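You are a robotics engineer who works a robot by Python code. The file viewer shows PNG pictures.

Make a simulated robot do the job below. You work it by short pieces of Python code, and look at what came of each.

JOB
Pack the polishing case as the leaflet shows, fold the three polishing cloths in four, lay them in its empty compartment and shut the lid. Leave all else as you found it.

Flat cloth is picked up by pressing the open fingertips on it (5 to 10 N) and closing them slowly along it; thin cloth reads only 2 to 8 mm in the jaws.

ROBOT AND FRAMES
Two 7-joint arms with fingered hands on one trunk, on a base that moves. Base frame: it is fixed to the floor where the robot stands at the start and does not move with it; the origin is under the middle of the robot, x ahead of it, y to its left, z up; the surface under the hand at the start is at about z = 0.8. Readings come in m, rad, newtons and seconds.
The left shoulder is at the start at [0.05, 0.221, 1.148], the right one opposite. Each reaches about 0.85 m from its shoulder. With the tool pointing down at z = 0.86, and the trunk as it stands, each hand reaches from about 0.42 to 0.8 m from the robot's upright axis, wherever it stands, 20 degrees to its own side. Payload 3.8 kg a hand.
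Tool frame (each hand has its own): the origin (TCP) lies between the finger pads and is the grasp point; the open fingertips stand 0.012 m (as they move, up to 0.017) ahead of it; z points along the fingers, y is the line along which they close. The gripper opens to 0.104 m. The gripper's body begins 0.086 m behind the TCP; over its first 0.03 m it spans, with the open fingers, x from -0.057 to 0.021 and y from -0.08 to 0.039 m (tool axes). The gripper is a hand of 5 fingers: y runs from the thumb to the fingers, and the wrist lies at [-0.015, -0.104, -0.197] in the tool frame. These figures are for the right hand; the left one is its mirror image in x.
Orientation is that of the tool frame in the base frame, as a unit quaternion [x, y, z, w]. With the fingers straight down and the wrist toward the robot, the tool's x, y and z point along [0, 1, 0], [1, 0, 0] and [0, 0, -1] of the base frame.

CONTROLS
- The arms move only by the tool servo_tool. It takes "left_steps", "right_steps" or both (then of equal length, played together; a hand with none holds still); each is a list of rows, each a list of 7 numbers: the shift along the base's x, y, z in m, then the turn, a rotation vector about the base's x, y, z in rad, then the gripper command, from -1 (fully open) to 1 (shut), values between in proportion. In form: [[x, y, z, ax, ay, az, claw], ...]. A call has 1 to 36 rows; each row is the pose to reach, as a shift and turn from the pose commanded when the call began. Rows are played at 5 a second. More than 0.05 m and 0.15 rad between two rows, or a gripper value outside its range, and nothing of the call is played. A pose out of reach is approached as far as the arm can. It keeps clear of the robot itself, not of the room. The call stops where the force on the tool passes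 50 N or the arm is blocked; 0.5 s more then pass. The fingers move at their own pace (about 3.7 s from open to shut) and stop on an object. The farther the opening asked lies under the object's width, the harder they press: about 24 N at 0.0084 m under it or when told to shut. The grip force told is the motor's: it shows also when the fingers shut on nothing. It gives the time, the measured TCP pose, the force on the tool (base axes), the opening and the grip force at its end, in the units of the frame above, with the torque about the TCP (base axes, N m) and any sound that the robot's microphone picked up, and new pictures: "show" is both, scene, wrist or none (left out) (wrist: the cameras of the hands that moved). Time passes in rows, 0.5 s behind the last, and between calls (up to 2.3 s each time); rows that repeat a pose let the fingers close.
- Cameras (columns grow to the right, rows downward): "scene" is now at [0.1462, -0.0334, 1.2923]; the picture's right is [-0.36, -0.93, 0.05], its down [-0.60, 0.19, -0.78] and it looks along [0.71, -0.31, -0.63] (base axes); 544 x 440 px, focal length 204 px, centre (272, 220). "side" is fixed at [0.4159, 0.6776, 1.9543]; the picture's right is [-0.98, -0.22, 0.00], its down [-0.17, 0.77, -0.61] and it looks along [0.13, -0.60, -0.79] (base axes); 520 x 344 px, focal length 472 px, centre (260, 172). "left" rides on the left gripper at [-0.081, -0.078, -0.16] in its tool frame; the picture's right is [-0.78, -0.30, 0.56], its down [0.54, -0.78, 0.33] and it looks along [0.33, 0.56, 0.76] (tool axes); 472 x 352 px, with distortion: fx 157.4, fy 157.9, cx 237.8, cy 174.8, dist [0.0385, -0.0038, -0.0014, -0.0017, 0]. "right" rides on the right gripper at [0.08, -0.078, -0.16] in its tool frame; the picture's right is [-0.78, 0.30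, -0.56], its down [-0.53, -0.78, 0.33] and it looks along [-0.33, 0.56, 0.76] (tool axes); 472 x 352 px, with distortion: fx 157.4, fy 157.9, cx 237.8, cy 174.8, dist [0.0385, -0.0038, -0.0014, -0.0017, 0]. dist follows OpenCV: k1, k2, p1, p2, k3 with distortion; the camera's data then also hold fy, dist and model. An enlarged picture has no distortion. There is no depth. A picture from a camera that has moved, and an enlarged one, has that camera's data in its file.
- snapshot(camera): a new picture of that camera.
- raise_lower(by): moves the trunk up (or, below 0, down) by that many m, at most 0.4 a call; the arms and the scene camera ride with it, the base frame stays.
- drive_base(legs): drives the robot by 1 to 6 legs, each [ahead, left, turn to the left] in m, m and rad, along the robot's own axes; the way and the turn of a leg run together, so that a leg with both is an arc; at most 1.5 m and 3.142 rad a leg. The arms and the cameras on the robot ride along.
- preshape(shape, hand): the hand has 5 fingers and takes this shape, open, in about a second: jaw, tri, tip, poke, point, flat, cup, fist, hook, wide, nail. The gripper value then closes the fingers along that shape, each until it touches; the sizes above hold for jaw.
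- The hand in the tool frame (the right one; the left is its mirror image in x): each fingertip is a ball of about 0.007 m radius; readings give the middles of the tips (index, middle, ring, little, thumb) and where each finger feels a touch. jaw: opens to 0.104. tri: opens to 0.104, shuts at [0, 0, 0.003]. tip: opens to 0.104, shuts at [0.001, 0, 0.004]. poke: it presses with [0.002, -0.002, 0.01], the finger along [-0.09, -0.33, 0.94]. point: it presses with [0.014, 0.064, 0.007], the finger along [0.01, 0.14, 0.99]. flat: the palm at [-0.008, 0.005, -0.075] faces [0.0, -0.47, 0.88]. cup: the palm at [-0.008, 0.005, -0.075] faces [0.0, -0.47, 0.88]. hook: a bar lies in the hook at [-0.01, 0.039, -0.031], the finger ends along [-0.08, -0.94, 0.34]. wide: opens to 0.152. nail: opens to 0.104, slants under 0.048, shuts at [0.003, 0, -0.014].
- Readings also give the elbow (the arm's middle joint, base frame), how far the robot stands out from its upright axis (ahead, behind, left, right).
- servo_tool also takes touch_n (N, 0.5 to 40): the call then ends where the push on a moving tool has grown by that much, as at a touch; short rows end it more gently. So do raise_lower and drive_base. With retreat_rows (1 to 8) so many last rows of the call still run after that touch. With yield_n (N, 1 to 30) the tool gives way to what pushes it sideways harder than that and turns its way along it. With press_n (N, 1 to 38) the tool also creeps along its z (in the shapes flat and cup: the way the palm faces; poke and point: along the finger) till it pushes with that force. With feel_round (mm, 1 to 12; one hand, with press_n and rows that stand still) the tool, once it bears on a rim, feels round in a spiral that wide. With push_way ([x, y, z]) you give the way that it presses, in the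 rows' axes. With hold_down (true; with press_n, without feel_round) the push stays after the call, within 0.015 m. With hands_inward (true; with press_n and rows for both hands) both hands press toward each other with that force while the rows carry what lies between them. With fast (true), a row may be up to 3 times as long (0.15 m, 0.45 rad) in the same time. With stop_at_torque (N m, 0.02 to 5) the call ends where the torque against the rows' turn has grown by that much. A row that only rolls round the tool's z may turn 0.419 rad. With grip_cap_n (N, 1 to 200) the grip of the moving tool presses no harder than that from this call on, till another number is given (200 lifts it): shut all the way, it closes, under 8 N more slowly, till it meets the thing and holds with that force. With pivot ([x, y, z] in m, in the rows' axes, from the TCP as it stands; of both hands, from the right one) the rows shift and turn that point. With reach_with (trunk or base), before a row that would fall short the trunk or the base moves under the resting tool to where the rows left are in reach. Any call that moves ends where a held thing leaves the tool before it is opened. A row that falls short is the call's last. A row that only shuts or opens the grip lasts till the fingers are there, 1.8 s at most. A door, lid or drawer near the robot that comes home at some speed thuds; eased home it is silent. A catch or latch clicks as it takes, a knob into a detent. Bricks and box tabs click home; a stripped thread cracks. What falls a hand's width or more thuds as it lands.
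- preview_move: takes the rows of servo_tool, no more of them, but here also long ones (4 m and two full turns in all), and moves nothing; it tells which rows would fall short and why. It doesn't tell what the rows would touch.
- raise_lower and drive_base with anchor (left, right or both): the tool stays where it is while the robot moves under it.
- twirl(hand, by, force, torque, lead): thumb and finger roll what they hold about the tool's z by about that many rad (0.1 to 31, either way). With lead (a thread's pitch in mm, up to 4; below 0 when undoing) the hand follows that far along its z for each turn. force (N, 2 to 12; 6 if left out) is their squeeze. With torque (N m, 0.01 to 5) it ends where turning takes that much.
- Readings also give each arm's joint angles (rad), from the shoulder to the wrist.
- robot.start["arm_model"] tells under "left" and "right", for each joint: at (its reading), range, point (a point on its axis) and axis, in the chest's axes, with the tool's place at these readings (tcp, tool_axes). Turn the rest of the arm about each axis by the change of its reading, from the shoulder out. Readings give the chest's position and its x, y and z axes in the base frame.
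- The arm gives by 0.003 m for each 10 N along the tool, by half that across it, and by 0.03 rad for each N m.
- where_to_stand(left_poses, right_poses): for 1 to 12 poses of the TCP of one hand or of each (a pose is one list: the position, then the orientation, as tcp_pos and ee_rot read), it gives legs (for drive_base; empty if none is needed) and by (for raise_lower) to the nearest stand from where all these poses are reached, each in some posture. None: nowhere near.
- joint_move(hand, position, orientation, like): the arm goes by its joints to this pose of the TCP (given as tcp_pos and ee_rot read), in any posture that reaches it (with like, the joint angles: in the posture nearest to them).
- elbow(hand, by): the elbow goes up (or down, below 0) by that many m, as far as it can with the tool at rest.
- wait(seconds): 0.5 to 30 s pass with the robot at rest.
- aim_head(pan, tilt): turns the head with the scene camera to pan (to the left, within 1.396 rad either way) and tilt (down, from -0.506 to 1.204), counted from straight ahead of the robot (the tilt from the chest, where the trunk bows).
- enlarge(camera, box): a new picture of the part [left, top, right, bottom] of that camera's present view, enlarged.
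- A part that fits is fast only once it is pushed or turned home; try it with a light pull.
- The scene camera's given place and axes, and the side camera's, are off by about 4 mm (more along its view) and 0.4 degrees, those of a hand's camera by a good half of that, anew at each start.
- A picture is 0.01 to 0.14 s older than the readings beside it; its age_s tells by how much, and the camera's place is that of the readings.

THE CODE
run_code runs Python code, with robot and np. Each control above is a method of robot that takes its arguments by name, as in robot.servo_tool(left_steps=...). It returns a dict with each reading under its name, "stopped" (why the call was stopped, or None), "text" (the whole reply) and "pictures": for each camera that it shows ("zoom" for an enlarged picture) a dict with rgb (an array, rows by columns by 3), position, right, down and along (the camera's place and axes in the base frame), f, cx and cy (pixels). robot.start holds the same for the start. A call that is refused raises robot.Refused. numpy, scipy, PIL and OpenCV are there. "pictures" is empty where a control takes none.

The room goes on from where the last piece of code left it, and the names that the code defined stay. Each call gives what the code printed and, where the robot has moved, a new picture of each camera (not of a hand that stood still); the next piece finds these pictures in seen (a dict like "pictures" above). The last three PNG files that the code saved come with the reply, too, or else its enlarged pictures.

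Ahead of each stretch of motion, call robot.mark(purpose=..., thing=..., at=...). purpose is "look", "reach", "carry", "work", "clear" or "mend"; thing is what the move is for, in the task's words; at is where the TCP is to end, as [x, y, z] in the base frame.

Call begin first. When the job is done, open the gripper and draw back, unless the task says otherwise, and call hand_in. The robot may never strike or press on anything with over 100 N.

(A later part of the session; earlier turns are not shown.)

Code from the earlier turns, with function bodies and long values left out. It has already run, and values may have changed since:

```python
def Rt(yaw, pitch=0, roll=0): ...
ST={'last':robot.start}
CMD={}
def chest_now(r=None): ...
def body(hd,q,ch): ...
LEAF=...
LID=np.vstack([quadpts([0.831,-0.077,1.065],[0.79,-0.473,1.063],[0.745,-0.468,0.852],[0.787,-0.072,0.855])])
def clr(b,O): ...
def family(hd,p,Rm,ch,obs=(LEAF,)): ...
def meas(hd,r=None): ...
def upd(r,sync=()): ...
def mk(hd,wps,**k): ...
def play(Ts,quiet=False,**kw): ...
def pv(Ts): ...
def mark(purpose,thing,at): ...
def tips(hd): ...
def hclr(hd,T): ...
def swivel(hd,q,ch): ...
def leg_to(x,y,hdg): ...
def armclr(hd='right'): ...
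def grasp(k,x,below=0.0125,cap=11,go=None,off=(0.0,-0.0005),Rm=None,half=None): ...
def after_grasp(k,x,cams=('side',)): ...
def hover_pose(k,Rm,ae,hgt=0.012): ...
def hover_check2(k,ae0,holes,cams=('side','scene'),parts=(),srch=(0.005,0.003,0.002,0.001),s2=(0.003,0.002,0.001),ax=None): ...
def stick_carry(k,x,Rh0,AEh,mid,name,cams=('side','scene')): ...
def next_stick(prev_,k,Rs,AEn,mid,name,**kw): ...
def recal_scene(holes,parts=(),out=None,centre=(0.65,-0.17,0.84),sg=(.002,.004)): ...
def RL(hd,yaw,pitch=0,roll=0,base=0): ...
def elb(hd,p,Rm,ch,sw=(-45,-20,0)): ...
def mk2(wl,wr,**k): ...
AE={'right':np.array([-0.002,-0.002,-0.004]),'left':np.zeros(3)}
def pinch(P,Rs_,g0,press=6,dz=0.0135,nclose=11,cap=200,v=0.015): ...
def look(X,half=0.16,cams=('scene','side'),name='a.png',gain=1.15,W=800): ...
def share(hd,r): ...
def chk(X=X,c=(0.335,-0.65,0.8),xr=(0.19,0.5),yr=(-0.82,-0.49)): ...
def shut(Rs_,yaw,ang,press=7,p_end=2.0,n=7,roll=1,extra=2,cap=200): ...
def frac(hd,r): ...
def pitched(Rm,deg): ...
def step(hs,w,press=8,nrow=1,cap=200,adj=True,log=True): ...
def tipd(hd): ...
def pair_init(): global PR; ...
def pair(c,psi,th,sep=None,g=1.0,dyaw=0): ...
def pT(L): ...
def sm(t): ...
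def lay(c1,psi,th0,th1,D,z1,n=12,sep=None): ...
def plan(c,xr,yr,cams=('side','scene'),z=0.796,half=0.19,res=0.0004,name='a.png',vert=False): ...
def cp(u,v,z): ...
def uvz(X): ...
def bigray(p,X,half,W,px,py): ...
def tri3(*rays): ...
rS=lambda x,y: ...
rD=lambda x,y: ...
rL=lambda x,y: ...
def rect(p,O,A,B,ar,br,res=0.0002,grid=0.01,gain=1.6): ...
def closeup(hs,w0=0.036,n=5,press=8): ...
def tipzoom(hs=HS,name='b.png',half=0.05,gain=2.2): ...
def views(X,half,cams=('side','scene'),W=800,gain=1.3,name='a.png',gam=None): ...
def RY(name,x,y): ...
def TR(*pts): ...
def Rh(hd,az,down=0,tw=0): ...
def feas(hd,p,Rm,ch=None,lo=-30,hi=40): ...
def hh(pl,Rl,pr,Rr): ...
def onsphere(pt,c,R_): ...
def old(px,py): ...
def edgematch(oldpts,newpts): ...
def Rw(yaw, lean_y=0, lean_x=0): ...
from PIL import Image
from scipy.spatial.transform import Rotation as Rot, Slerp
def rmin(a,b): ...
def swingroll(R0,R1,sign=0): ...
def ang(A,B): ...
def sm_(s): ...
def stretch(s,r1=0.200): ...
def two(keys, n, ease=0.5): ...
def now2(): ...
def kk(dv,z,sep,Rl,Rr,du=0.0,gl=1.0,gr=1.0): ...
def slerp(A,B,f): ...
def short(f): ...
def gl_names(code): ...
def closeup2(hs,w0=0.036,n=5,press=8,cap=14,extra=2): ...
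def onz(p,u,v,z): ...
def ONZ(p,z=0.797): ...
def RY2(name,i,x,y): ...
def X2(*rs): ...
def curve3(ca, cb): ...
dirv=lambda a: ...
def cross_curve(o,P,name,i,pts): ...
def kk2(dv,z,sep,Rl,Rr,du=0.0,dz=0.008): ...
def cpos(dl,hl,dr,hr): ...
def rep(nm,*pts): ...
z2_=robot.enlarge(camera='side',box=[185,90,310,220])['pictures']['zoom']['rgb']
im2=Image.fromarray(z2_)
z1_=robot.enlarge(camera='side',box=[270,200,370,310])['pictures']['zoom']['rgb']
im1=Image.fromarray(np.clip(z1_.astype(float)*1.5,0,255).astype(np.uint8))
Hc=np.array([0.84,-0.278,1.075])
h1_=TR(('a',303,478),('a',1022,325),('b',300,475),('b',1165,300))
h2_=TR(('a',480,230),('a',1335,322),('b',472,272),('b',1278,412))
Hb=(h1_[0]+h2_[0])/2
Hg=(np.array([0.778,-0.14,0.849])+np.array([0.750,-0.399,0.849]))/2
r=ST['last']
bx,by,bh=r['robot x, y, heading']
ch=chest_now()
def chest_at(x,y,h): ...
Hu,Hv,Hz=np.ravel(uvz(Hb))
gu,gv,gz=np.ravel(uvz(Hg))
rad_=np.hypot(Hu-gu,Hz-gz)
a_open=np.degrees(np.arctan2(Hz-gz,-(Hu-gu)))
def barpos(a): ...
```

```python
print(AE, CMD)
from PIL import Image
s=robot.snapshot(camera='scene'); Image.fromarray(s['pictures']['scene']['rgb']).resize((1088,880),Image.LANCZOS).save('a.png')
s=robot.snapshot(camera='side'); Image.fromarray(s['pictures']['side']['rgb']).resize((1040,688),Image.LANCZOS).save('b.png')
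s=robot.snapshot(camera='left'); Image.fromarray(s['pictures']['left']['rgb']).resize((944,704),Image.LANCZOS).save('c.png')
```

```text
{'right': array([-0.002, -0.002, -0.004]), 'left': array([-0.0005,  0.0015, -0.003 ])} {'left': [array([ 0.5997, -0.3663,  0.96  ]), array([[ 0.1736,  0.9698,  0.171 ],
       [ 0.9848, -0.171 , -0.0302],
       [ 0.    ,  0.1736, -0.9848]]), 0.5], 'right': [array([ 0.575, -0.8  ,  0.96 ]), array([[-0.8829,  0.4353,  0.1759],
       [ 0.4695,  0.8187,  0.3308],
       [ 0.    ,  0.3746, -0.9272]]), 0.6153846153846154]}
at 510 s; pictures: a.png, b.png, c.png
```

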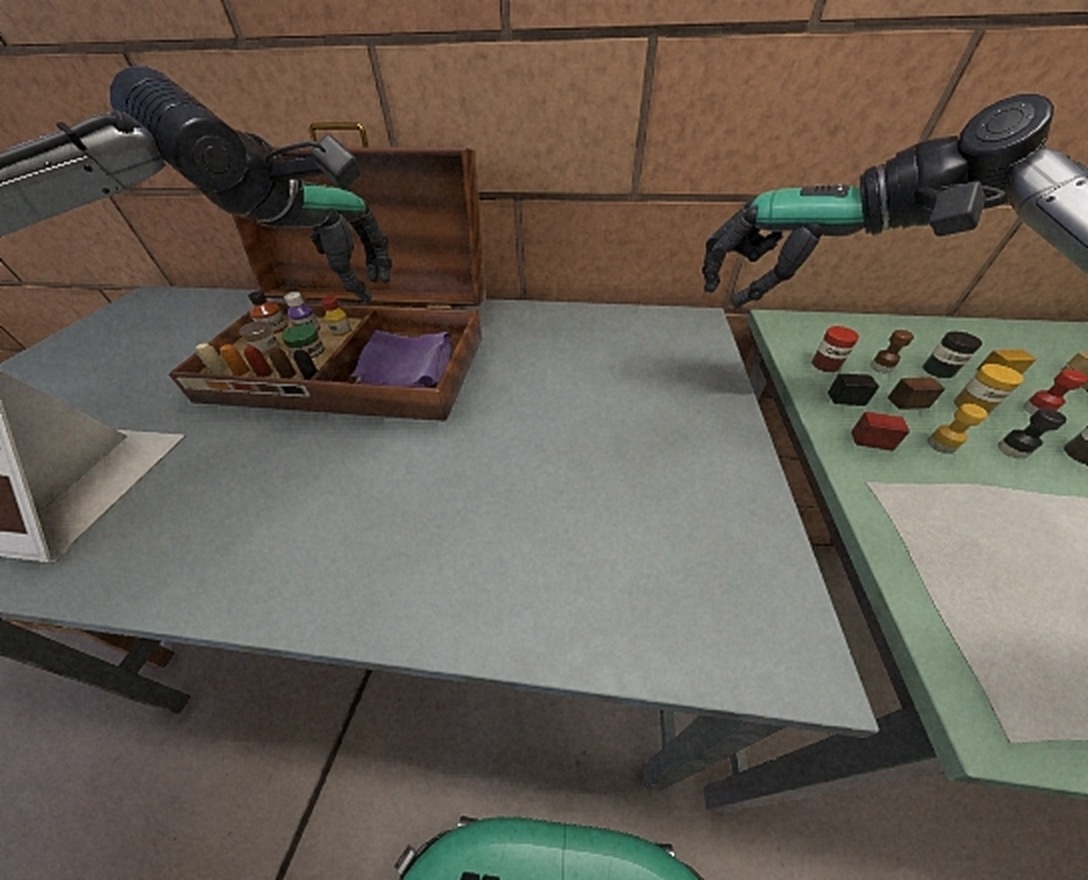

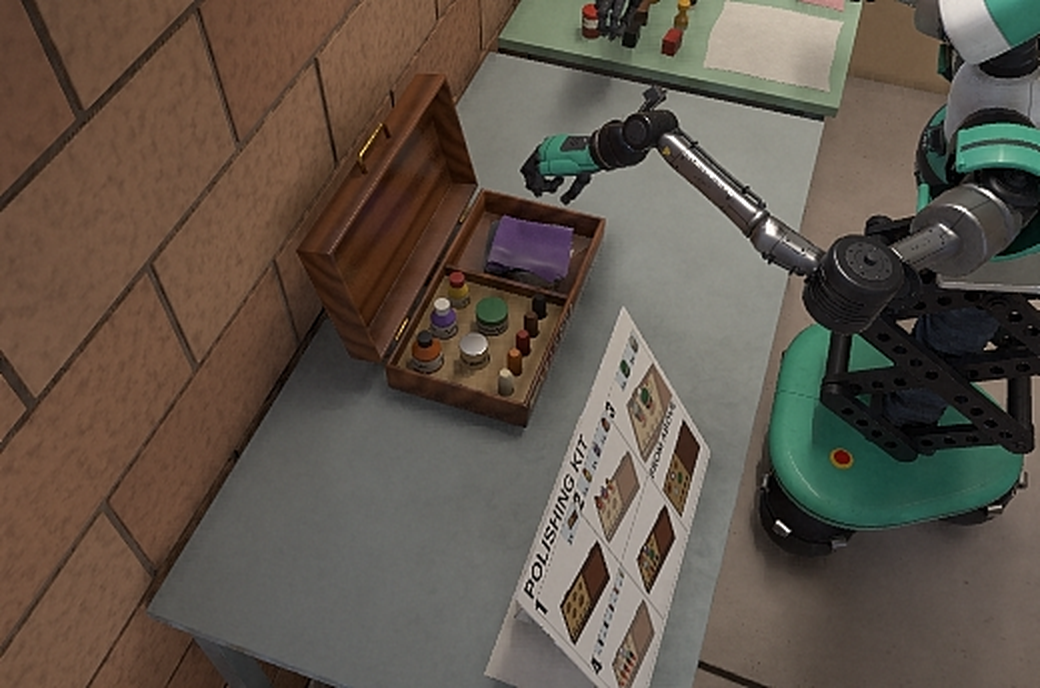

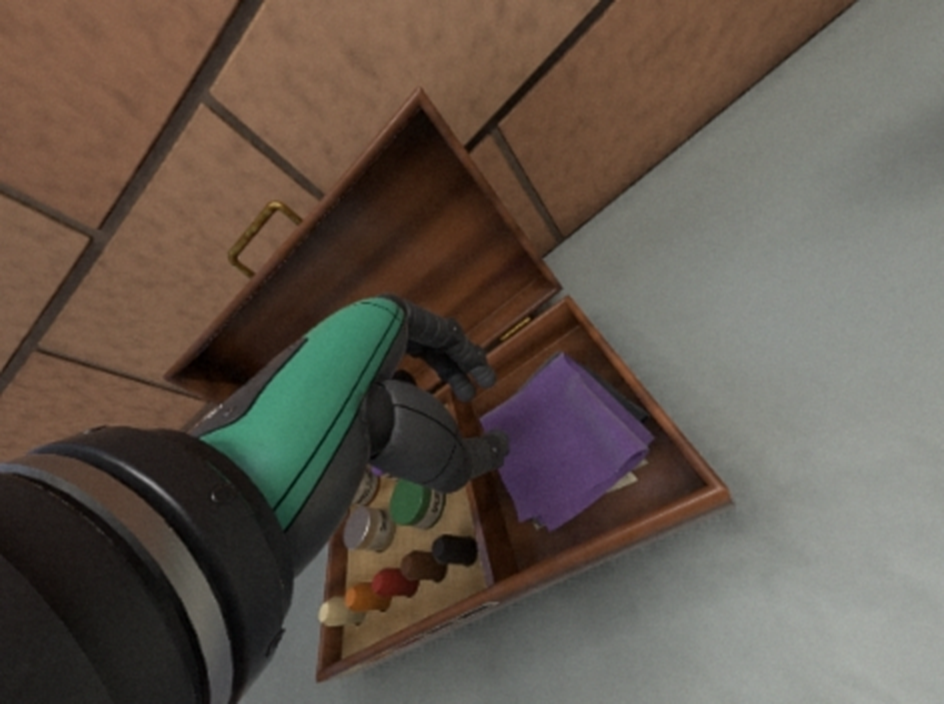

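```python
print(ST['last']['left_elbow'] if 'left_elbow' in ST['last'] else [k_ for k_ in ST['last']])
print(armclr('left'), ST['last']['robot x, y, heading'], bx,by,bh)
qL=np.array(ST['last']['left_joint angles']); qR=np.array(ST['last']['right_joint angles']); print(qL.round(2))
def pitch_of(a): return np.interp(a,[6,107.8],[52,32])
for st in [(-0.055,-0.47,-6.4),(-0.07,-0.50,-6.4),(-0.07,-0.53,-2),(-0.075,-0.56,4),(-0.06,-0.55,0)]:
    c_=chest_at(st[0],st[1],np.radians(st[2]))
    b=body('left',qL,c_)
    print(st,'ride: leaf %.3f lid %.3f'%(clr(b,LEAF),clr(b,LID)))
    for a in (107.8,80,50,25,6):
        p=barpos(a); Rm=Rt(-6.4,pitch_of(a),0)
        F=[f for f in family('left',p,Rm,c_) if f[2][1]<1.8]
        if not F: print('  ',a,'none'); continue
        s=np.array([swivel('left',f[2],c_) for f in F]); m=np.array([f[0] for f in F])
        out=[]
        for sw in (-15,0,15,30):
            i=np.abs(s-sw).argmin(); out.append('sw%.0f m%.2f leaf%.3f'%(s[i],m[i],clr(body('left',F[i][2],c_),LEAF)))
        print('  ',a,' | '.join(out))
```

```text
[0.1899, -0.1569, 1.0879]
swivel -2 leaf 0.169 lid 0.154 [-0.107, -0.587, -0.084] -0.107 -0.587 -0.084
[ 1.98  1.02 -1.57  1.57  1.25 -0.98  0.56]
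(-0.055, -0.47, -6.4) ride: leaf 0.058 lid 0.107
   107.8 sw-15 m0.53 leaf0.101 | sw-1 m0.53 leaf0.106 | sw16 m0.53 leaf0.116 | sw30 m0.40 leaf0.127
   80 sw-16 m0.97 leaf0.067 | sw1 m0.80 leaf0.087 | sw16 m0.44 leaf0.110 | sw30 m0.11 leaf0.128
   50 sw-14 m0.38 leaf0.091 | sw-0 m0.38 leaf0.091 | sw11 m0.06 leaf0.091 | sw11 m0.06 leaf0.091
   25 sw-17 m0.12 leaf0.086 | sw-0 m0.10 leaf0.086 | sw14 m0.12 leaf0.086 | sw16 m0.12 leaf0.086
   6 sw-14 m0.16 leaf0.085 | sw-1 m0.16 leaf0.085 | sw9 m0.05 leaf0.085 | sw9 m0.05 leaf0.085
(-0.07, -0.5, -6.4) ride: leaf 0.086 lid 0.118
   107.8 none
   80 sw-15 m1.06 leaf0.082 | sw-0 m0.81 leaf0.097 | sw15 m0.44 leaf0.116 | sw30 m0.08 leaf0.133
   50 sw-15 m0.45 leaf0.091 | sw0 m0.45 leaf0.091 | sw9 m0.00 leaf0.091 | sw9 m0.00 leaf0.091
   25 sw-13 m0.20 leaf0.086 | sw0 m0.20 leaf0.086 | sw16 m0.20 leaf0.086 | sw16 m0.20 leaf0.086
   6 sw-15 m0.23 leaf0.085 | sw-0 m0.23 leaf0.085 | sw15 m0.23 leaf0.085 | sw23 m0.23 leaf0.085
(-0.07, -0.53, -2) ride: leaf 0.096 lid 0.139
   107.8 none
   80 sw-16 m1.13 leaf0.094 | sw-0 m0.85 leaf0.108 | sw14 m0.54 leaf0.121 | sw31 m0.14 leaf0.140
   50 sw-15 m0.54 leaf0.091 | sw0 m0.54 leaf0.091 | sw15 m0.02 leaf0.091 | sw15 m0.02 leaf0.091
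   25 sw-15 m0.29 leaf0.086 | sw0 m0.29 leaf0.086 | sw15 m0.29 leaf0.086 | sw16 m0.29 leaf0.086
   6 sw-15 m0.31 leaf0.085 | sw0 m0.31 leaf0.085 | sw11 m0.01 leaf0.085 | sw11 m0.01 leaf0.085
(-0.075, -0.56, 4) ride: leaf 0.092 lid 0.180
   107.8 none
   80 sw-15 m1.09 leaf0.112 | sw-0 m0.90 leaf0.120 | sw15 m0.62 leaf0.131 | sw30 m0.29 leaf0.143
   50 sw-16 m0.68 leaf0.091 | sw1 m0.68 leaf0.091 | sw15 m0.29 leaf0.091 | sw25 m0.03 leaf0.091
   25 sw-15 m0.42 leaf0.086 | sw-0 m0.41 leaf0.086 | sw14 m0.02 leaf0.086 | sw14 m0.02 leaf0.086
   6 sw-14 m0.43 leaf0.085 | sw-0 m0.43 leaf0.085 | sw15 m0.27 leaf0.085 | sw19 m0.06 leaf0.085
(-0.06, -0.55, 0) ride: leaf 0.100 lid 0.140
   107.8 none
   80 sw-15 m1.12 leaf0.099 | sw-0 m0.85 leaf0.112 | sw14 m0.53 leaf0.125 | sw31 m0.16 leaf0.141
   50 sw-15 m0.55 leaf0.091 | sw0 m0.55 leaf0.091 | sw15 m0.01 leaf0.091 | sw15 m0.01 leaf0.091
   25 sw-14 m0.30 leaf0.086 | sw-0 m0.30 leaf0.086 | sw3 m0.01 leaf0.086 | sw3 m0.01 leaf0.086
   6 sw-15 m0.33 leaf0.085 | sw1 m0.33 leaf0.085 | sw15 m0.33 leaf0.085 | sw21 m0.33 leaf0.085
at 510 s; pictures: none, as the robot has not moved
```

```python
for k_,v_ in ST['last'].items():
    if 'stand' in k_ or 'out' in k_ or 'chest' in k_: print(k_,v_)
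def pitch_of(a): return float(np.interp(a,[6,107.8],[50,37]))
for st in [(-0.058,-0.485,-6.4),(-0.06,-0.49,-5)]:
    c_=chest_at(st[0],st[1],np.radians(st[2]))
    b=body('left',qL,c_)
    print(st,'ride: leaf %.3f lid %.3f'%(clr(b,LEAF),clr(b,LID)))
    for a in (107.8,80,50,25,6):
        print('  ',a,feas('left',barpos(a)+(0.006*Rt(-6.4,pitch_of(a))[:,2]),Rt(-6.4,pitch_of(a),0),c_,-20,20))
    print('  withdraw',feas('left',barpos(6)+[-0.025,-0.03,0.05],Rt(-6.4,35,0),c_,-20,20))
views(Hb,0.07,cams=('side','scene','left'),W=550)
```

```text
stands out [0.75, 0.39, 0.52, 0.45]
chest position [-0.0628, -0.5912, 1.0687]
chest axes [[0.9654, -0.0846, -0.2468], [0.0872, 0.9962, -0.0001], [0.2459, -0.0214, 0.9691]]
left joints allow a turn about the tool's z of [1.571, -2.094]
right joints allow a turn about the tool's z of [2.967, -0.349]
(-0.058, -0.485, -6.4) ride: leaf 0.069 lid 0.108
   107.8 m0.63 at sw 10 (-179..179) q[2.1, 0.5, -1.8, 0.7, 1.5, -0.4, 0.3]
   80 m0.97 at sw -18 (-140..31) q[1.7, 1.0, -1.1, 1.5, 0.7, -0.8, 0.7]
   50 m0.40 at sw 4 (-126..10) q[-0.6, 1.8, 0.9, 2.1, 0.4, -0.7, 1.4]
   25 m0.16 at sw -10 (-116..16) q[-0.2, 1.3, 0.3, 2.3, -0.0, -0.7, 1.4]
   6 m0.19 at sw 3 (-111..21) q[-0.5, 1.4, 0.3, 2.3, -0.6, -0.8, 1.9]
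  withdraw m0.01 at sw -14 (-115..14) q[-0.1, 1.3, 0.3, 2.5, 0.3, -0.9, 1.1]
(-0.06, -0.49, -5) ride: leaf 0.072 lid 0.117
   107.8 m0.51 at sw 19 (-180..178) q[2.1, 0.4, -2.0, 0.5, 1.7, -0.4, 0.2]
   80 m1.01 at sw -18 (-139..34) q[1.7, 0.9, -1.1, 1.5, 0.7, -0.8, 0.7]
   50 m0.43 at sw -19 (-126..13) q[1.0, 1.2, -0.5, 2.1, 0.5, -0.8, 0.9]
   25 m0.19 at sw -3 (-117..14) q[-0.1, 1.5, 0.2, 2.3, -0.1, -0.7, 1.5]
   6 m0.22 at sw 9 (-112..19) q[-0.3, 1.6, 0.0, 2.3, -0.6, -0.8, 2.0]
  withdraw m0.04 at sw -9 (-111..13) q[-0.1, 1.4, 0.3, 2.5, 0.3, -0.9, 1.2]
at 510 s; pictures: a.png
```

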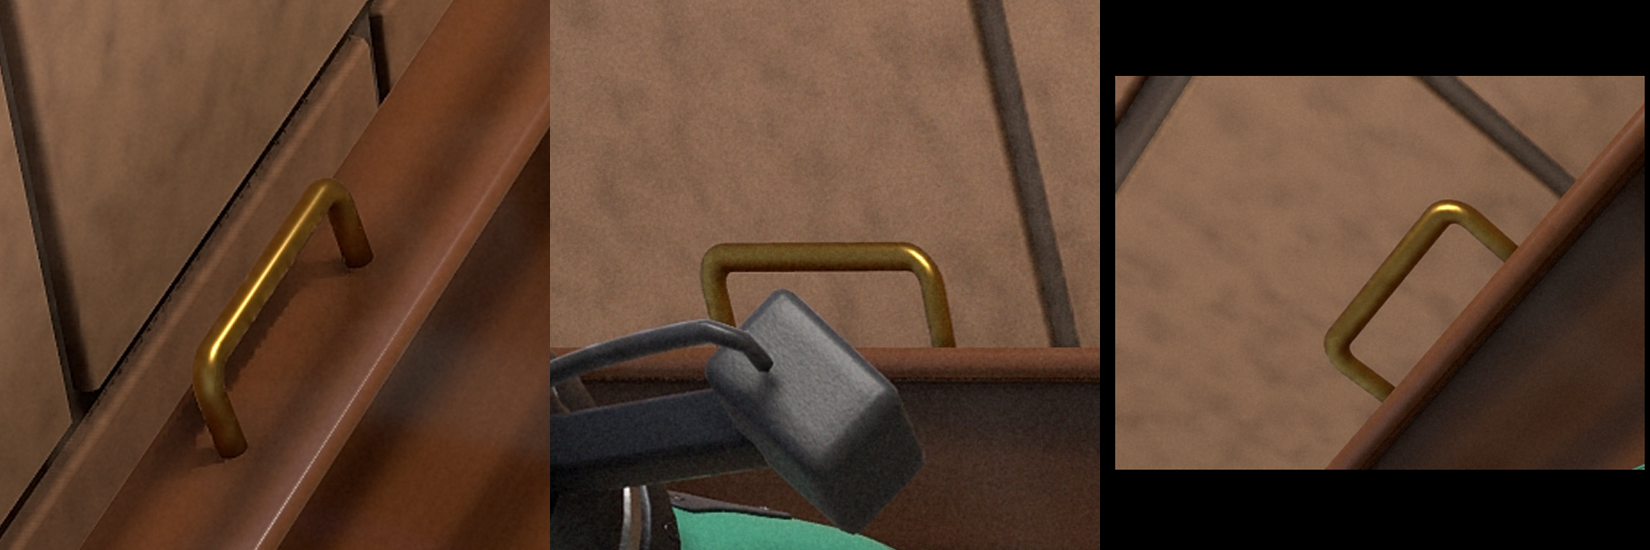

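```python
cs=(np.array(robot.start['chest position']),np.array(robot.start['chest axes']).T)
print(cs, ch)
def chest2(x,y,h,dz=0):
    Rz_=Rot.from_euler('z',h,degrees=True).as_matrix()
    return (Rz_@cs[0]+[x,y,dz],Rz_@cs[1])
for st in [(-0.05,-0.485,-6.4,0),(-0.04,-0.49,-6.4,0),(-0.04,-0.52,-3,0),(-0.04,-0.49,-6.4,0.05)]:
    c_=chest2(*st)
    b=body('left',qL,c_)
    print(st,'ride: leaf %.3f lid %.3f'%(clr(b,LEAF),clr(b,LID)))
    for a in (107.8,80,50,25,6):
        print('  ',a,feas('left',barpos(a)+(0.006*Rt(-6.4,pitch_of(a))[:,2]),Rt(-6.4,pitch_of(a),0),c_,-20,20))
    print('  withdraw',feas('left',barpos(6)+[-0.035,-0.03,0.05],Rt(-6.4,40,0),c_,-20,20))
print(robot.where_to_stand(left_poses=[list(barpos(a)+0.006*Rt(-6.4,pitch_of(a))[:,2])+list(Rot.from_matrix(Rt(-6.4,pitch_of(a))).as_quat()) for a in (107.8,80,50,25,6)])['text'][:600])
```

```text
(array([0.0107, 0.0001, 1.1532]), array([[ 0.9902,  0.    ,  0.14  ],
       [ 0.    ,  1.    , -0.0001],
       [-0.14  ,  0.0001,  0.9902]])) (array([-0.0628, -0.5912,  1.0687]), array([[ 0.9654,  0.0872,  0.2459],
       [-0.0846,  0.9962, -0.0214],
       [-0.2468, -0.0001,  0.9691]]))
(-0.05, -0.485, -6.4, 0) ride: leaf 0.170 lid 0.183
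   107.8 m0.34 at sw -10 (-178..177) q[1.7, 0.4, -1.4, 0.4, 1.4, -0.4, 0.0]
   80 m1.03 at sw -19 (-140..36) q[1.4, 0.9, -1.0, 1.5, 0.5, -0.7, 0.8]
   50 m0.50 at sw -19 (-123..20) q[0.7, 1.2, -0.5, 2.0, 0.2, -0.7, 1.1]
   25 m0.35 at sw -20 (-117..17) q[0.0, 1.1, -0.2, 2.2, -0.3, -0.6, 1.4]
   6 m0.46 at sw -18 (-111..27) q[-0.1, 1.0, -0.3, 2.1, -0.9, -0.6, 1.8]
  withdraw m0.16 at sw -18 (-112..12) q[-0.2, 1.1, -0.1, 2.4, -0.2, -0.8, 1.3]
(-0.04, -0.49, -6.4, 0) ride: leaf 0.167 lid 0.174
   107.8 m0.55 at sw 19 (-179..177) q[1.9, 0.5, -1.9, 0.6, 1.5, -0.3, 0.4]
   80 m0.98 at sw -16 (-138..36) q[1.4, 1.0, -1.1, 1.5, 0.5, -0.7, 0.9]
   50 m0.46 at sw -20 (-124..16) q[0.6, 1.2, -0.4, 2.0, 0.2, -0.7, 1.1]
   25 m0.32 at sw -17 (-113..15) q[-0.1, 1.1, -0.1, 2.2, -0.4, -0.6, 1.4]
   6 m0.43 at sw -17 (-112..27) q[-0.2, 1.0, -0.2, 2.1, -0.9, -0.6, 1.8]
  withdraw m0.13 at sw 10 (-110..19) q[-1.0, 1.6, 0.6, 2.4, -0.4, -0.9, 1.9]
(-0.04, -0.52, -3, 0) ride: leaf 0.179 lid 0.187
   107.8 none
   80 m1.07 at sw -17 (-141..39) q[1.4, 0.9, -1.1, 1.4, 0.6, -0.6, 0.8]
   50 m0.54 at sw -18 (-125..20) q[0.7, 1.2, -0.6, 2.0, 0.2, -0.6, 1.0]
   25 m0.39 at sw -19 (-117..17) q[0.0, 1.1, -0.1, 2.1, -0.3, -0.5, 1.3]
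   6 m0.49 at sw -19 (-111..27) q[-0.1, 1.0, -0.2, 2.0, -0.9, -0.4, 1.8]
  withdraw m0.19 at sw -19 (-111..11) q[-0.2, 1.1, 0.0, 2.3, -0.2, -0.6, 1.2]
(-0.04, -0.49, -6.4, 0.05) ride: leaf 0.211 lid 0.206
   107.8 m0.56 at sw 14 (-179..179) q[1.8, 0.5, -1.8, 0.6, 1.3, -0.2, 0.5]
   80 m0.99 at sw -20 (-137..37) q[1.2, 0.9, -1.0, 1.5, 0.4, -0.6, 0.9]
   50 m0.50 at sw -20 (-120..21) q[0.5, 1.1, -0.4, 2.0, 0.0, -0.6, 1.2]
   25 m0.41 at sw -18 (-115..23) q[-0.1, 1.1, -0.2, 2.1, -0.6, -0.6, 1.6]
   6 m0.57 at sw -18 (-113..34) q[-0.1, 1.0, -0.3, 1.9, -1.1, -0.5, 2.0]
  withdraw m0.23 at sw -19 (-107..19) q[-0.2, 1.1, -0.1, 2.3, -0.5, -0.7, 1.4]
legs: [[0.075, 0.15, 0.0], [0.0, 0.0, -0.524]]
by: 0.1
at 510 s; pictures: scene, side
```

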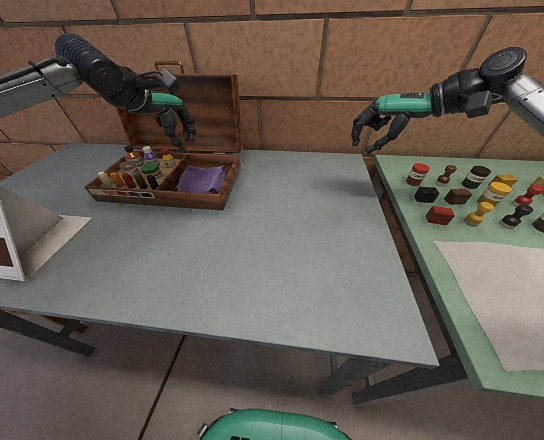

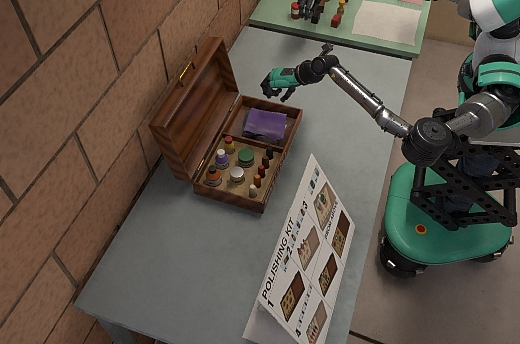

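```python
mark('reach','lid',Hb)
r=robot.raise_lower(by=0.09); upd(r,('left','right')); print(r['stopped'])
leg=leg_to(-0.045,-0.478,-6.4); print(leg)
r=robot.drive_base(legs=[leg]); upd(r,('left','right')); print(r['text'][:1500])
print(armclr('left'))
```

```text
None
[0.05095683141021936, 0.11452954259199818, -0.02770107212763709]
time_s: 513.5
left_tcp_pos: [0.6653, -0.2813, 1.0503]
left_ee_rot: [0.77, 0.632, 0.054, 0.067]
left_force: [0.3, -0.3, -0.2]
left_moment: [0.03, 0.02, 0.02]
left_grip_width: 0.0257
left_grip_force: 0.2
left_shape: tri
left_fingertips: [[-0.0096, 0.0201, 0.004], [0.0084, 0.0202, 0.0031], [0.0249, -0.0071, -0.0548], [0.0358, -0.0092, -0.0618], [0.0003, -0.0208, 0.0036]]
left_joint angles: [1.349, 0.796, -0.841, 1.405, 0.948, -1.21, 0.358]
left_elbow: [0.261, -0.1009, 1.105]
right_tcp_pos: [0.6295, -0.7138, 1.0496]
right_ee_rot: [0.252, 0.949, 0.185, 0.05]
right_force: [-0.4, 0.3, 0.0]
right_moment: [-0.03, -0.04, -0.06]
right_grip_width: 0.0203
right_grip_force: 0.1
right_shape: tri
right_fingertips: [[0.0079, 0.0172, 0.0038], [-0.0082, 0.0174, 0.0038], [-0.0248, -0.0067, -0.0547], [-0.0361, -0.0081, -0.0621], [0.0003, -0.0175, 0.0026]]
right_joint angles: [1.41, 0.311, -0.393, 0.691, 1.417, -1.426, -1.07]
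right_elbow: [0.2441, -0.8172, 1.1081]
trunk travel left (down, up): [-0.238, 0.218]
robot x, y, heading: [-0.041, -0.481, -0.113]
stands out: [0.75, 0.36, 0.49, 0.37]
chest position: [-0.0376, -0.4841, 1.1663]
chest axes: [[0.9856, -0.113, -0.1255], [0.114, 0.9935, 0.0006], [0.1246, -0.0149, 0.9921]]
head pan, tilt: [0.099, 0.548]
swivel -30 leaf 0.105 lid 0.120
at 514 s; pictures: scene, right, left, side
```

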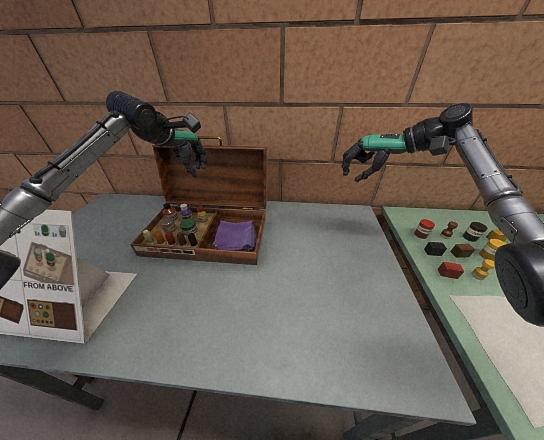

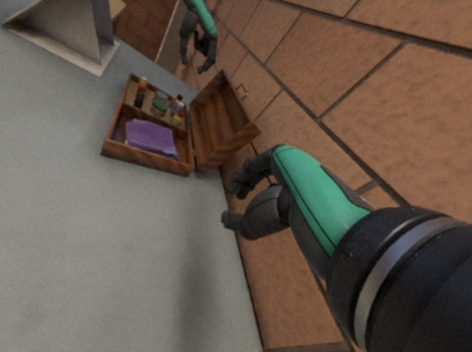

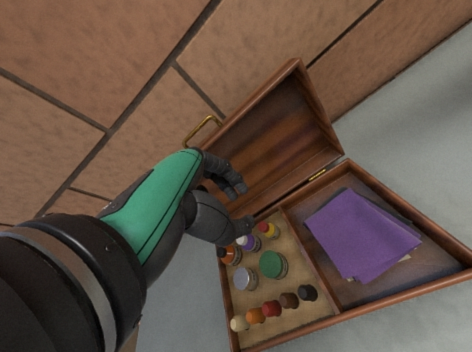

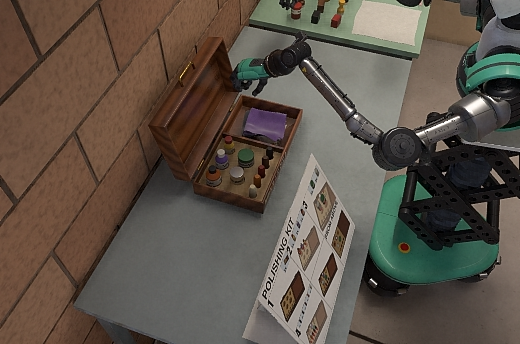

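```python
Ro=Rt(-6.4,35,0); zt=Ro[:,2]
Pg=Hb-AE['left']+0.005*zt; Ppre=Pg-0.04*zt
print(Pg,Ppre,feas('left',Pg,Ro,None,-40,20))
T=mk('left',[(np.array([0.735,-0.280,1.105]),Rt(-8,24,0),0.5),(Ppre,Ro,0.5)],v=0.12)
print(len(T),pv({'left':T}),hclr('left',T))
for p_,R_,g_ in T: print(p_.round(3))
```

```text
[ 0.8425 -0.2808  1.0835] [ 0.8197 -0.2782  1.1163] m0.32 at sw -18 (-178..177) q[1.7, 0.3, -1.3, 0.4, 1.3, -0.4, 0.0]
6 every row is in reach {'leaf': 0.196, 'lid': 0.028}
[ 0.675 -0.281  1.065]
[ 0.701 -0.281  1.089]
[ 0.732 -0.28   1.104]
[ 0.769 -0.279  1.112]
[ 0.803 -0.279  1.116]
[ 0.82  -0.278  1.116]
at 514 s; pictures: scene, side
```

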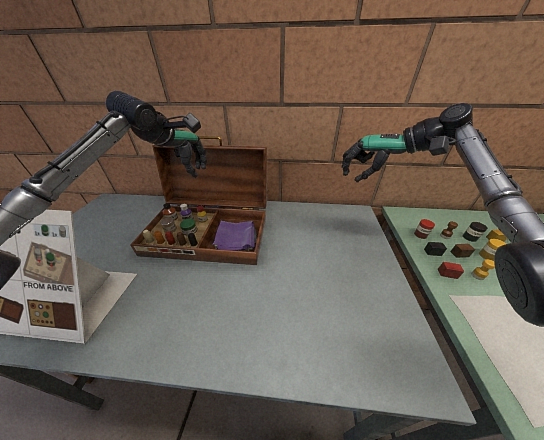

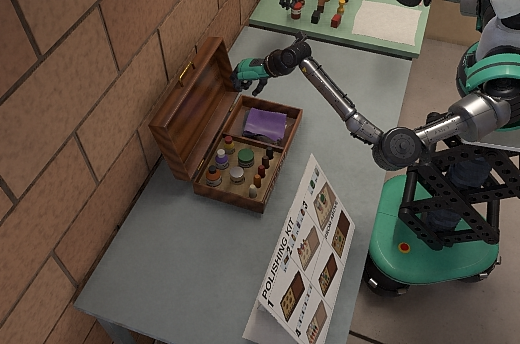

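```python
Ro=Rt(-6.4,38,0); zt=Ro[:,2]
Pg=Hb-AE['left']+0.005*zt; Ppre=Pg-0.036*zt
T=mk('left',[(np.array([0.735,-0.280,1.107]),Rt(-8,26,0),0.5),(Ppre,Ro,0.5)],v=0.032)
print(len(T),pv({'left':T}),hclr('left',T))
mark('reach','lid',Pg)
r=play({'left':T})
print(armclr('left'))
views(Hb+[-0.01,0,0.01],0.06,cams=('side','right','left'),W=550,gain=1.6)
```

```text
8 every row is in reach {'leaf': 0.195, 'lid': 0.022}
t 515.5 stopped: None
  left [ 0.821  -0.2778  1.1118] ypr [ -6.7 -38.1   0.2] F [0.3, -0.4, -0.4] w 0.0257 gf 0.1 q [1.48, 0.48, -0.81, 0.8, 0.7, -0.58, 0.24] elb [0.3051, -0.1829, 1.1232]
  | left joints allow a turn about the tool's z of: [0.0, -1.047]
swivel -39 leaf 0.117 lid 0.068
at 516 s; pictures: scene, left, side, a.png
```

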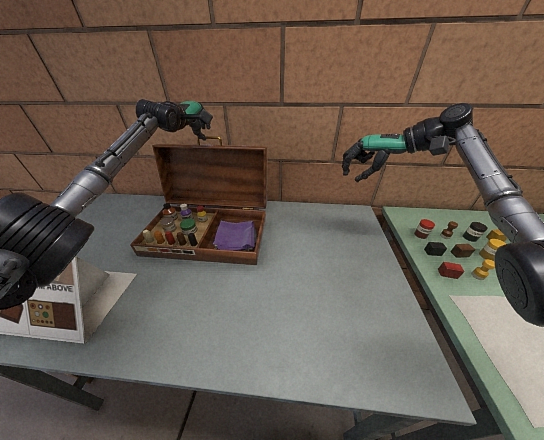

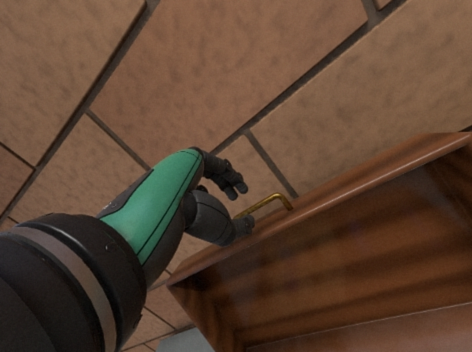

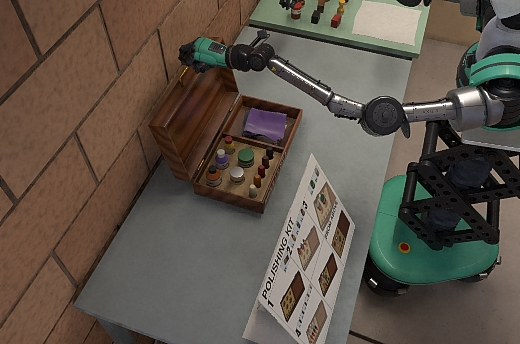

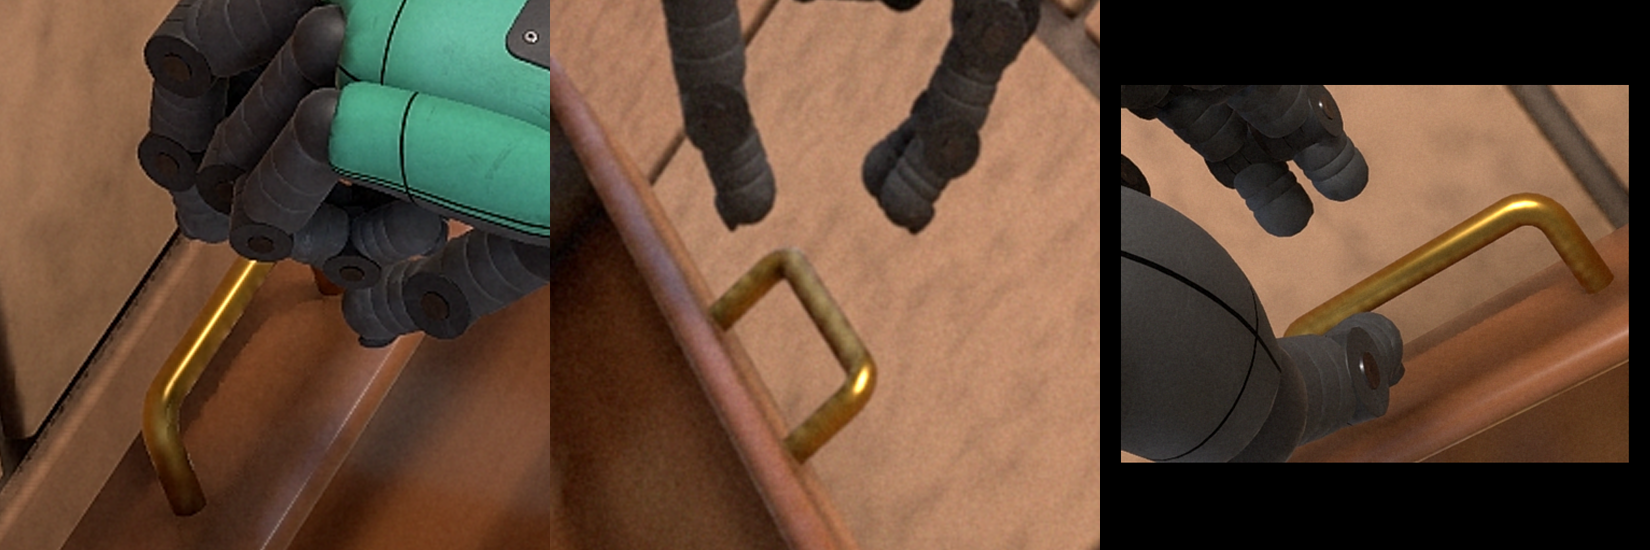

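```python
hi_=TR(('a',160,402),('a',785,262),('a',1292,337)); lo_=TR(('a',864,378),('a',1530,208))
print(hi_,lo_)
th_=TR(('a',368,315),('a',747,195),('a',1376,342)); ix_=TR(('a',909,203),('a',1340,174))
tp=tips('left'); print('thumb',th_,tp[4].round(4),'index',ix_,tp[0].round(4))
p_,R_=meas('left')
for nm,x in (('hi',hi_[0]),('lo',lo_[0]),('Hb',Hb),('thumb',th_[0]),('index',ix_[0])): print(nm,(R_.T@(x-p_)).round(4))
```

```text
(array([ 0.8103, -0.3113,  1.088 ]), np.float64(0.0879)) (array([ 0.4944, -0.7912,  1.1682]), np.float64(0.0))
thumb (array([ 0.8004, -0.3453,  1.0913]), np.float64(0.0688)) [ 0.807  -0.2759  1.0961] index (array([ 0.4944, -0.7912,  1.1682]), np.float64(0.0)) [ 0.8381 -0.2894  1.121 ]
hi [-0.0346 -0.02    0.0145]
lo [-0.5472 -0.1737 -0.2093]
Hb [ 0.0009 -0.0025  0.0326]
thumb [-0.0695 -0.0226  0.0081]
index [-0.5472 -0.1737 -0.2093]
at 516 s; pictures: none, as the robot has not moved
```

```python
def TR5(*pts): return TR(*[(n_,(x//550)*800+x%550,y) for n_,x,y in pts])
hi_=TR5(('a',160,402),('a',785,262),('a',1292,337)); lo_=TR5(('a',864,378),('a',1530,208))
print(hi_,lo_)
th_=TR5(('a',368,315),('a',747,195),('a',1376,342)); ix_=TR5(('a',909,203),('a',1340,174))
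tp=tips('left'); print('thumb',th_,tp[4].round(4),'index',ix_,tp[0].round(4))
p_,R_=meas('left')
for nm,x in (('hi',hi_[0]),('lo',lo_[0]),('Hb',Hb),('thumb',th_[0]),('index',ix_[0])): print(nm,(R_.T@(x-p_)).round(4))
hi2=TR5(('a',785,262),('a',1292,337)); th2=TR5(('a',747,195),('a',1376,342)); print((R_.T@(hi2[0]-p_)).round(4),(R_.T@(th2[0]-p_)).round(4))
hi3=TR5(('a',160,402),('a',1292,337)); th3=TR5(('a',368,315),('a',1376,342)); print((R_.T@(hi3[0]-p_)).round(4),(R_.T@(th3[0]-p_)).round(4))
```

```text
(array([ 0.8435, -0.243 ,  1.0851]), np.float64(0.0028)) (array([ 0.8308, -0.3176,  1.0867]), np.float64(0.0007))
thumb (array([ 0.8039, -0.2739,  1.0946]), np.float64(0.0037)) [ 0.807  -0.2759  1.0961] index (array([ 0.8298, -0.2886,  1.1208]), np.float64(0.0007)) [ 0.8381 -0.2894  1.121 ]
hi [ 0.0371 -0.0021  0.0324]
lo [-0.0385 -0.0042  0.0285]
Hb [ 0.0009 -0.0025  0.0326]
thumb [ 0.0019 -0.0243  0.0028]
index [-0.0097  0.0134 -0.0009]
[ 0.0318 -0.0048  0.0277] [-0.0052 -0.0268 -0.0036]
[ 0.0362 -0.0009  0.0351] [ 0.0005 -0.0236  0.0077]
at 516 s; pictures: none, as the robot has not moved
```

```python
p_,R_=meas('left')
Pg=CMD['left'][0]+R_@np.array([0,0.0012,0.037])
T=mk('left',[(Pg,Ro,0.5)],v=0.008)
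print(len(T),pv({'left':T}))
mark('reach','lid',Pg)
r=play({'left':T},touch_n=4)
if not r['stopped']:
    r=play({'left':[(Pg,Ro,1.0)]*2},grip_cap_n=9)
    print([ (k_,v_) for k_,v_ in r.items() if 'touch' in k_ or 'feel' in k_], r['left_fingertips'])
views(Hb+[-0.01,0,0.0],0.055,cams=('side','right','left'),W=550,gain=1.6)
```

```text
7 every row is in reach
t 517.7 stopped: None
  left [ 0.8439 -0.2807  1.0848] ypr [ -6.6 -38.1   0.3] F [0.3, 0.2, 1.8] w 0.0259 gf 0.1 q [1.54, 0.34, -0.8, 0.48, 0.82, -0.43, 0.04] elb [0.316, -0.2239, 1.1389]
  | left_touch: [-, -, -, -, [-0.0038, -0.0238, 0.0103]]
  | left joints allow a turn about the tool's z of: [0.0, 0.0]
t 519.9 stopped: None
  left [ 0.845  -0.2806  1.0824] ypr [ -6.5 -38.    0.2] F [0.3, -1.0, -3.0] w 0.0 gf 9.0 q [1.54, 0.34, -0.8, 0.47, 0.82, -0.43, 0.04] elb [0.316, -0.2239, 1.1389]
  | left_touch: [[-0.0097, 0.0027, -0.0037], [0.0096, 0.002, -0.0026], -, -, [-0.0002, -0.0037, -0.0033]]
  | left joints allow a turn about the tool's z of: [0.0, 0.0]
[('left_touch', [[-0.0097, 0.0027, -0.0037], [0.0096, 0.002, -0.0026], None, None, [-0.0002, -0.0037, -0.0033]])] [[-0.0092, 0.0053, 0.0038], [0.0093, 0.0036, 0.0025], [0.0244, -0.0065, -0.0626], [0.0359, -0.0081, -0.069], [-0.0001, -0.0073, 0.0022]]
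at 520 s; pictures: scene, left, side, a.png
```

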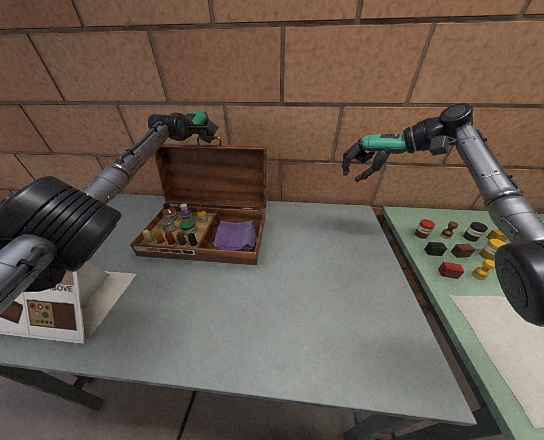

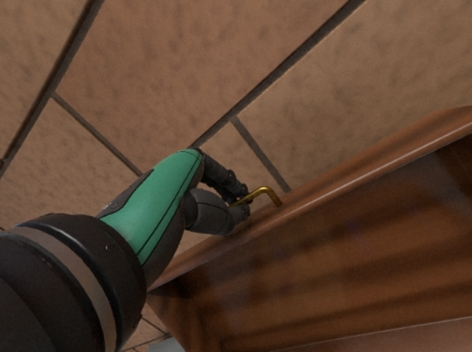

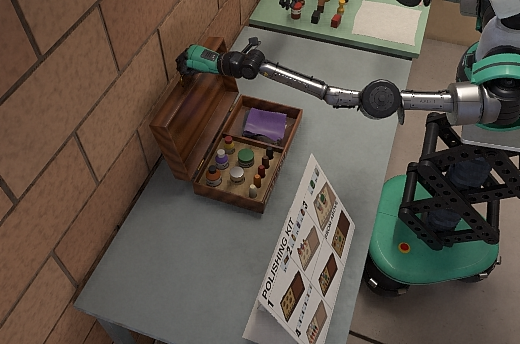

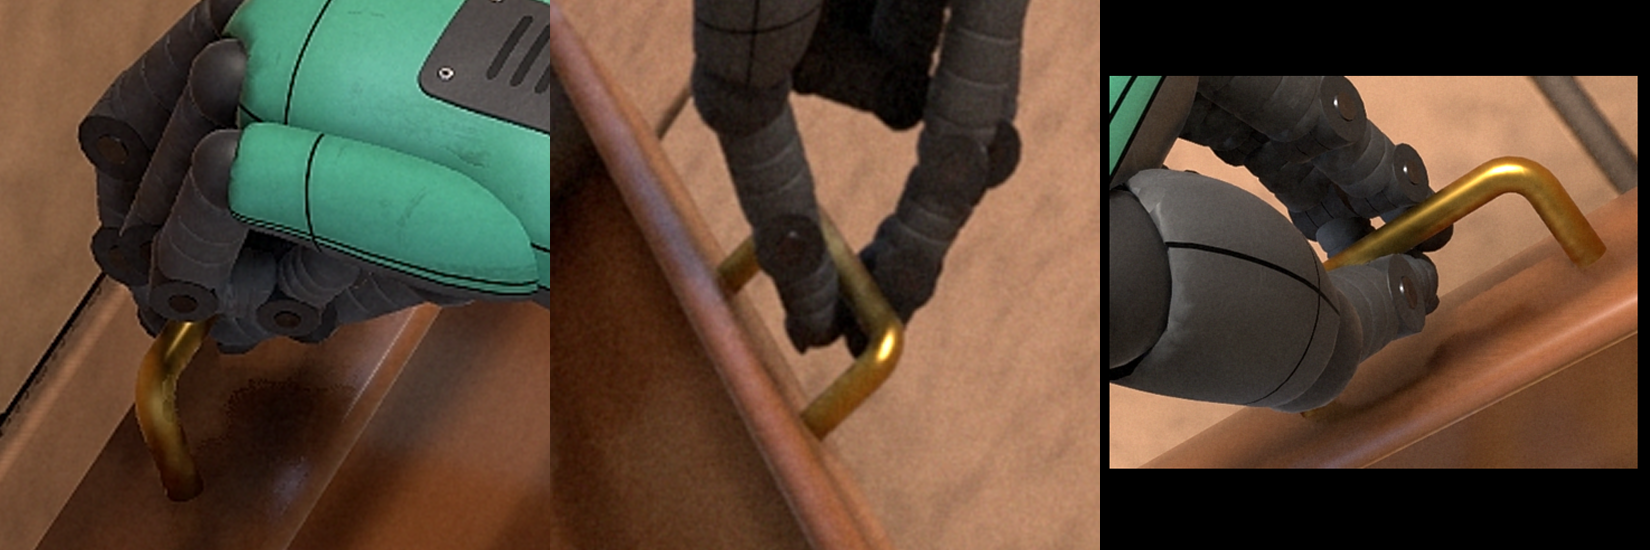

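```python
bt=np.array([0,-0.0005,-0.0065])
p_,R_=CMD['left'][0],CMD['left'][1]
off0=p_+R_@bt-barpos(107.8); print('off0',off0.round(4),armclr('left'))
def pitch_of(a): return float(np.interp(a,[6,107.8],[52,38]))
def lidpose(a):
    Rm=Rt(-6.4,pitch_of(a),0); t=float(np.clip((107.8-a)/60,0,1))
    off=(1-t)*off0+t*(-AE['left']+0.002*Rm[:,2])
    return (barpos(a)+off-Rm@bt,Rm,1.0)
A1=107.8-np.cumsum([1.2,2.8,4,4.6,4.8,4.8,4.8,4.8,4.8,4.8,4.8,4.6,4,2.8,1.2]); print(A1.round(1))
T1=[lidpose(a) for a in A1]
Tall=[lidpose(a) for a in np.linspace(104,4,26)]
print(pv({'left':Tall}))
c_=chest_now()
for a in (95,80,65,50,35,20,6):
    p,Rm,_=lidpose(a)
    F=[f for f in family('left',p,Rm,c_) if f[2][1]<1.8]
    s=np.array([swivel('left',f[2],c_) for f in F]); m=np.array([f[0] for f in F]); out=[]
    for sw in (-80,-60,-40,-20,0):
        i=np.abs(s-sw).argmin(); out.append('sw%.0f m%.2f leaf%.3f'%(s[i],m[i],clr(body('left',F[i][2],c_),LEAF)))
    print(a,' | '.join(out))
```

```text
off0 [ 0.0008 -0.0015  0.0038] swivel -42 leaf 0.137 lid 0.034
[106.6 103.8  99.8  95.2  90.4  85.6  80.8  76.   71.2  66.4  61.6  57.   53.   50.2  49. ]
every row is in reach
95 sw-80 m0.64 leaf0.121 | sw-60 m0.83 leaf0.101 | sw-40 m0.99 leaf0.089 | sw-20 m1.06 leaf0.093 | sw-0 m0.99 leaf0.110
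80 sw-80 m0.66 leaf0.113 | sw-61 m0.90 leaf0.094 | sw-40 m1.01 leaf0.080 | sw-20 m1.01 leaf0.085 | sw1 m0.97 leaf0.102
65 sw-78 m0.68 leaf0.109 | sw-60 m0.71 leaf0.099 | sw-42 m0.71 leaf0.091 | sw-20 m0.71 leaf0.090 | sw-0 m0.71 leaf0.098
50 sw-78 m0.50 leaf0.091 | sw-61 m0.50 leaf0.091 | sw-39 m0.50 leaf0.091 | sw-20 m0.50 leaf0.091 | sw0 m0.50 leaf0.091
35 sw-80 m0.38 leaf0.086 | sw-60 m0.38 leaf0.086 | sw-40 m0.38 leaf0.086 | sw-20 m0.38 leaf0.086 | sw0 m0.38 leaf0.086
20 sw-79 m0.38 leaf0.086 | sw-60 m0.38 leaf0.086 | sw-40 m0.38 leaf0.086 | sw-20 m0.38 leaf0.086 | sw-0 m0.38 leaf0.086
6 sw-80 m0.48 leaf0.087 | sw-60 m0.49 leaf0.087 | sw-41 m0.49 leaf0.087 | sw-21 m0.49 leaf0.087 | sw1 m0.49 leaf0.087
at 520 s; pictures: scene, side
```

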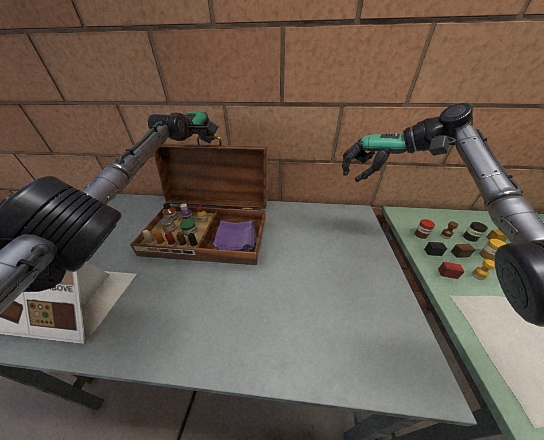

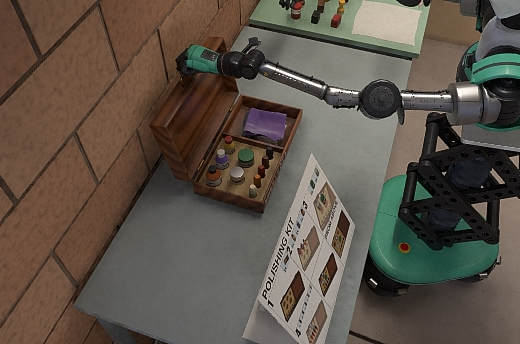

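```python
mark('work','lid',lidpose(6)[0])
r=play({'left':T1})
print(armclr('left'), r['left_fingertips'], r.get('sound'))
views(barpos(49)+[0.03,0,-0.06],0.2,cams=('side','right'),W=800,gain=1.5)
```

```text
t 523.3 stopped: None
  left [ 0.61   -0.2543  1.0347] ypr [ -6.1 -46.2  -0.4] F [5.2, 0.0, -6.8] w 0.0 gf 9.2 q [0.58, 1.16, -0.5, 2.03, 0.05, -0.68, 1.17] elb [0.1371, -0.018, 1.056]
  | left_touch: [[-0.0088, 0.0035, -0.0052], [0.0071, 0.0, -0.0003], -, -, [0.0, -0.0039, -0.004]]
  | left joints allow a turn about the tool's z of: [0.524, -3.84]
swivel -19 leaf 0.089 lid 0.209 [[-0.0086, 0.004, 0.0043], [0.0082, 0.0041, 0.0025], [0.0253, -0.0046, -0.0644], [0.0368, -0.0053, -0.0703], [0.0008, -0.0068, 0.0021]] None
at 523 s; pictures: scene, left, side, a.png
```

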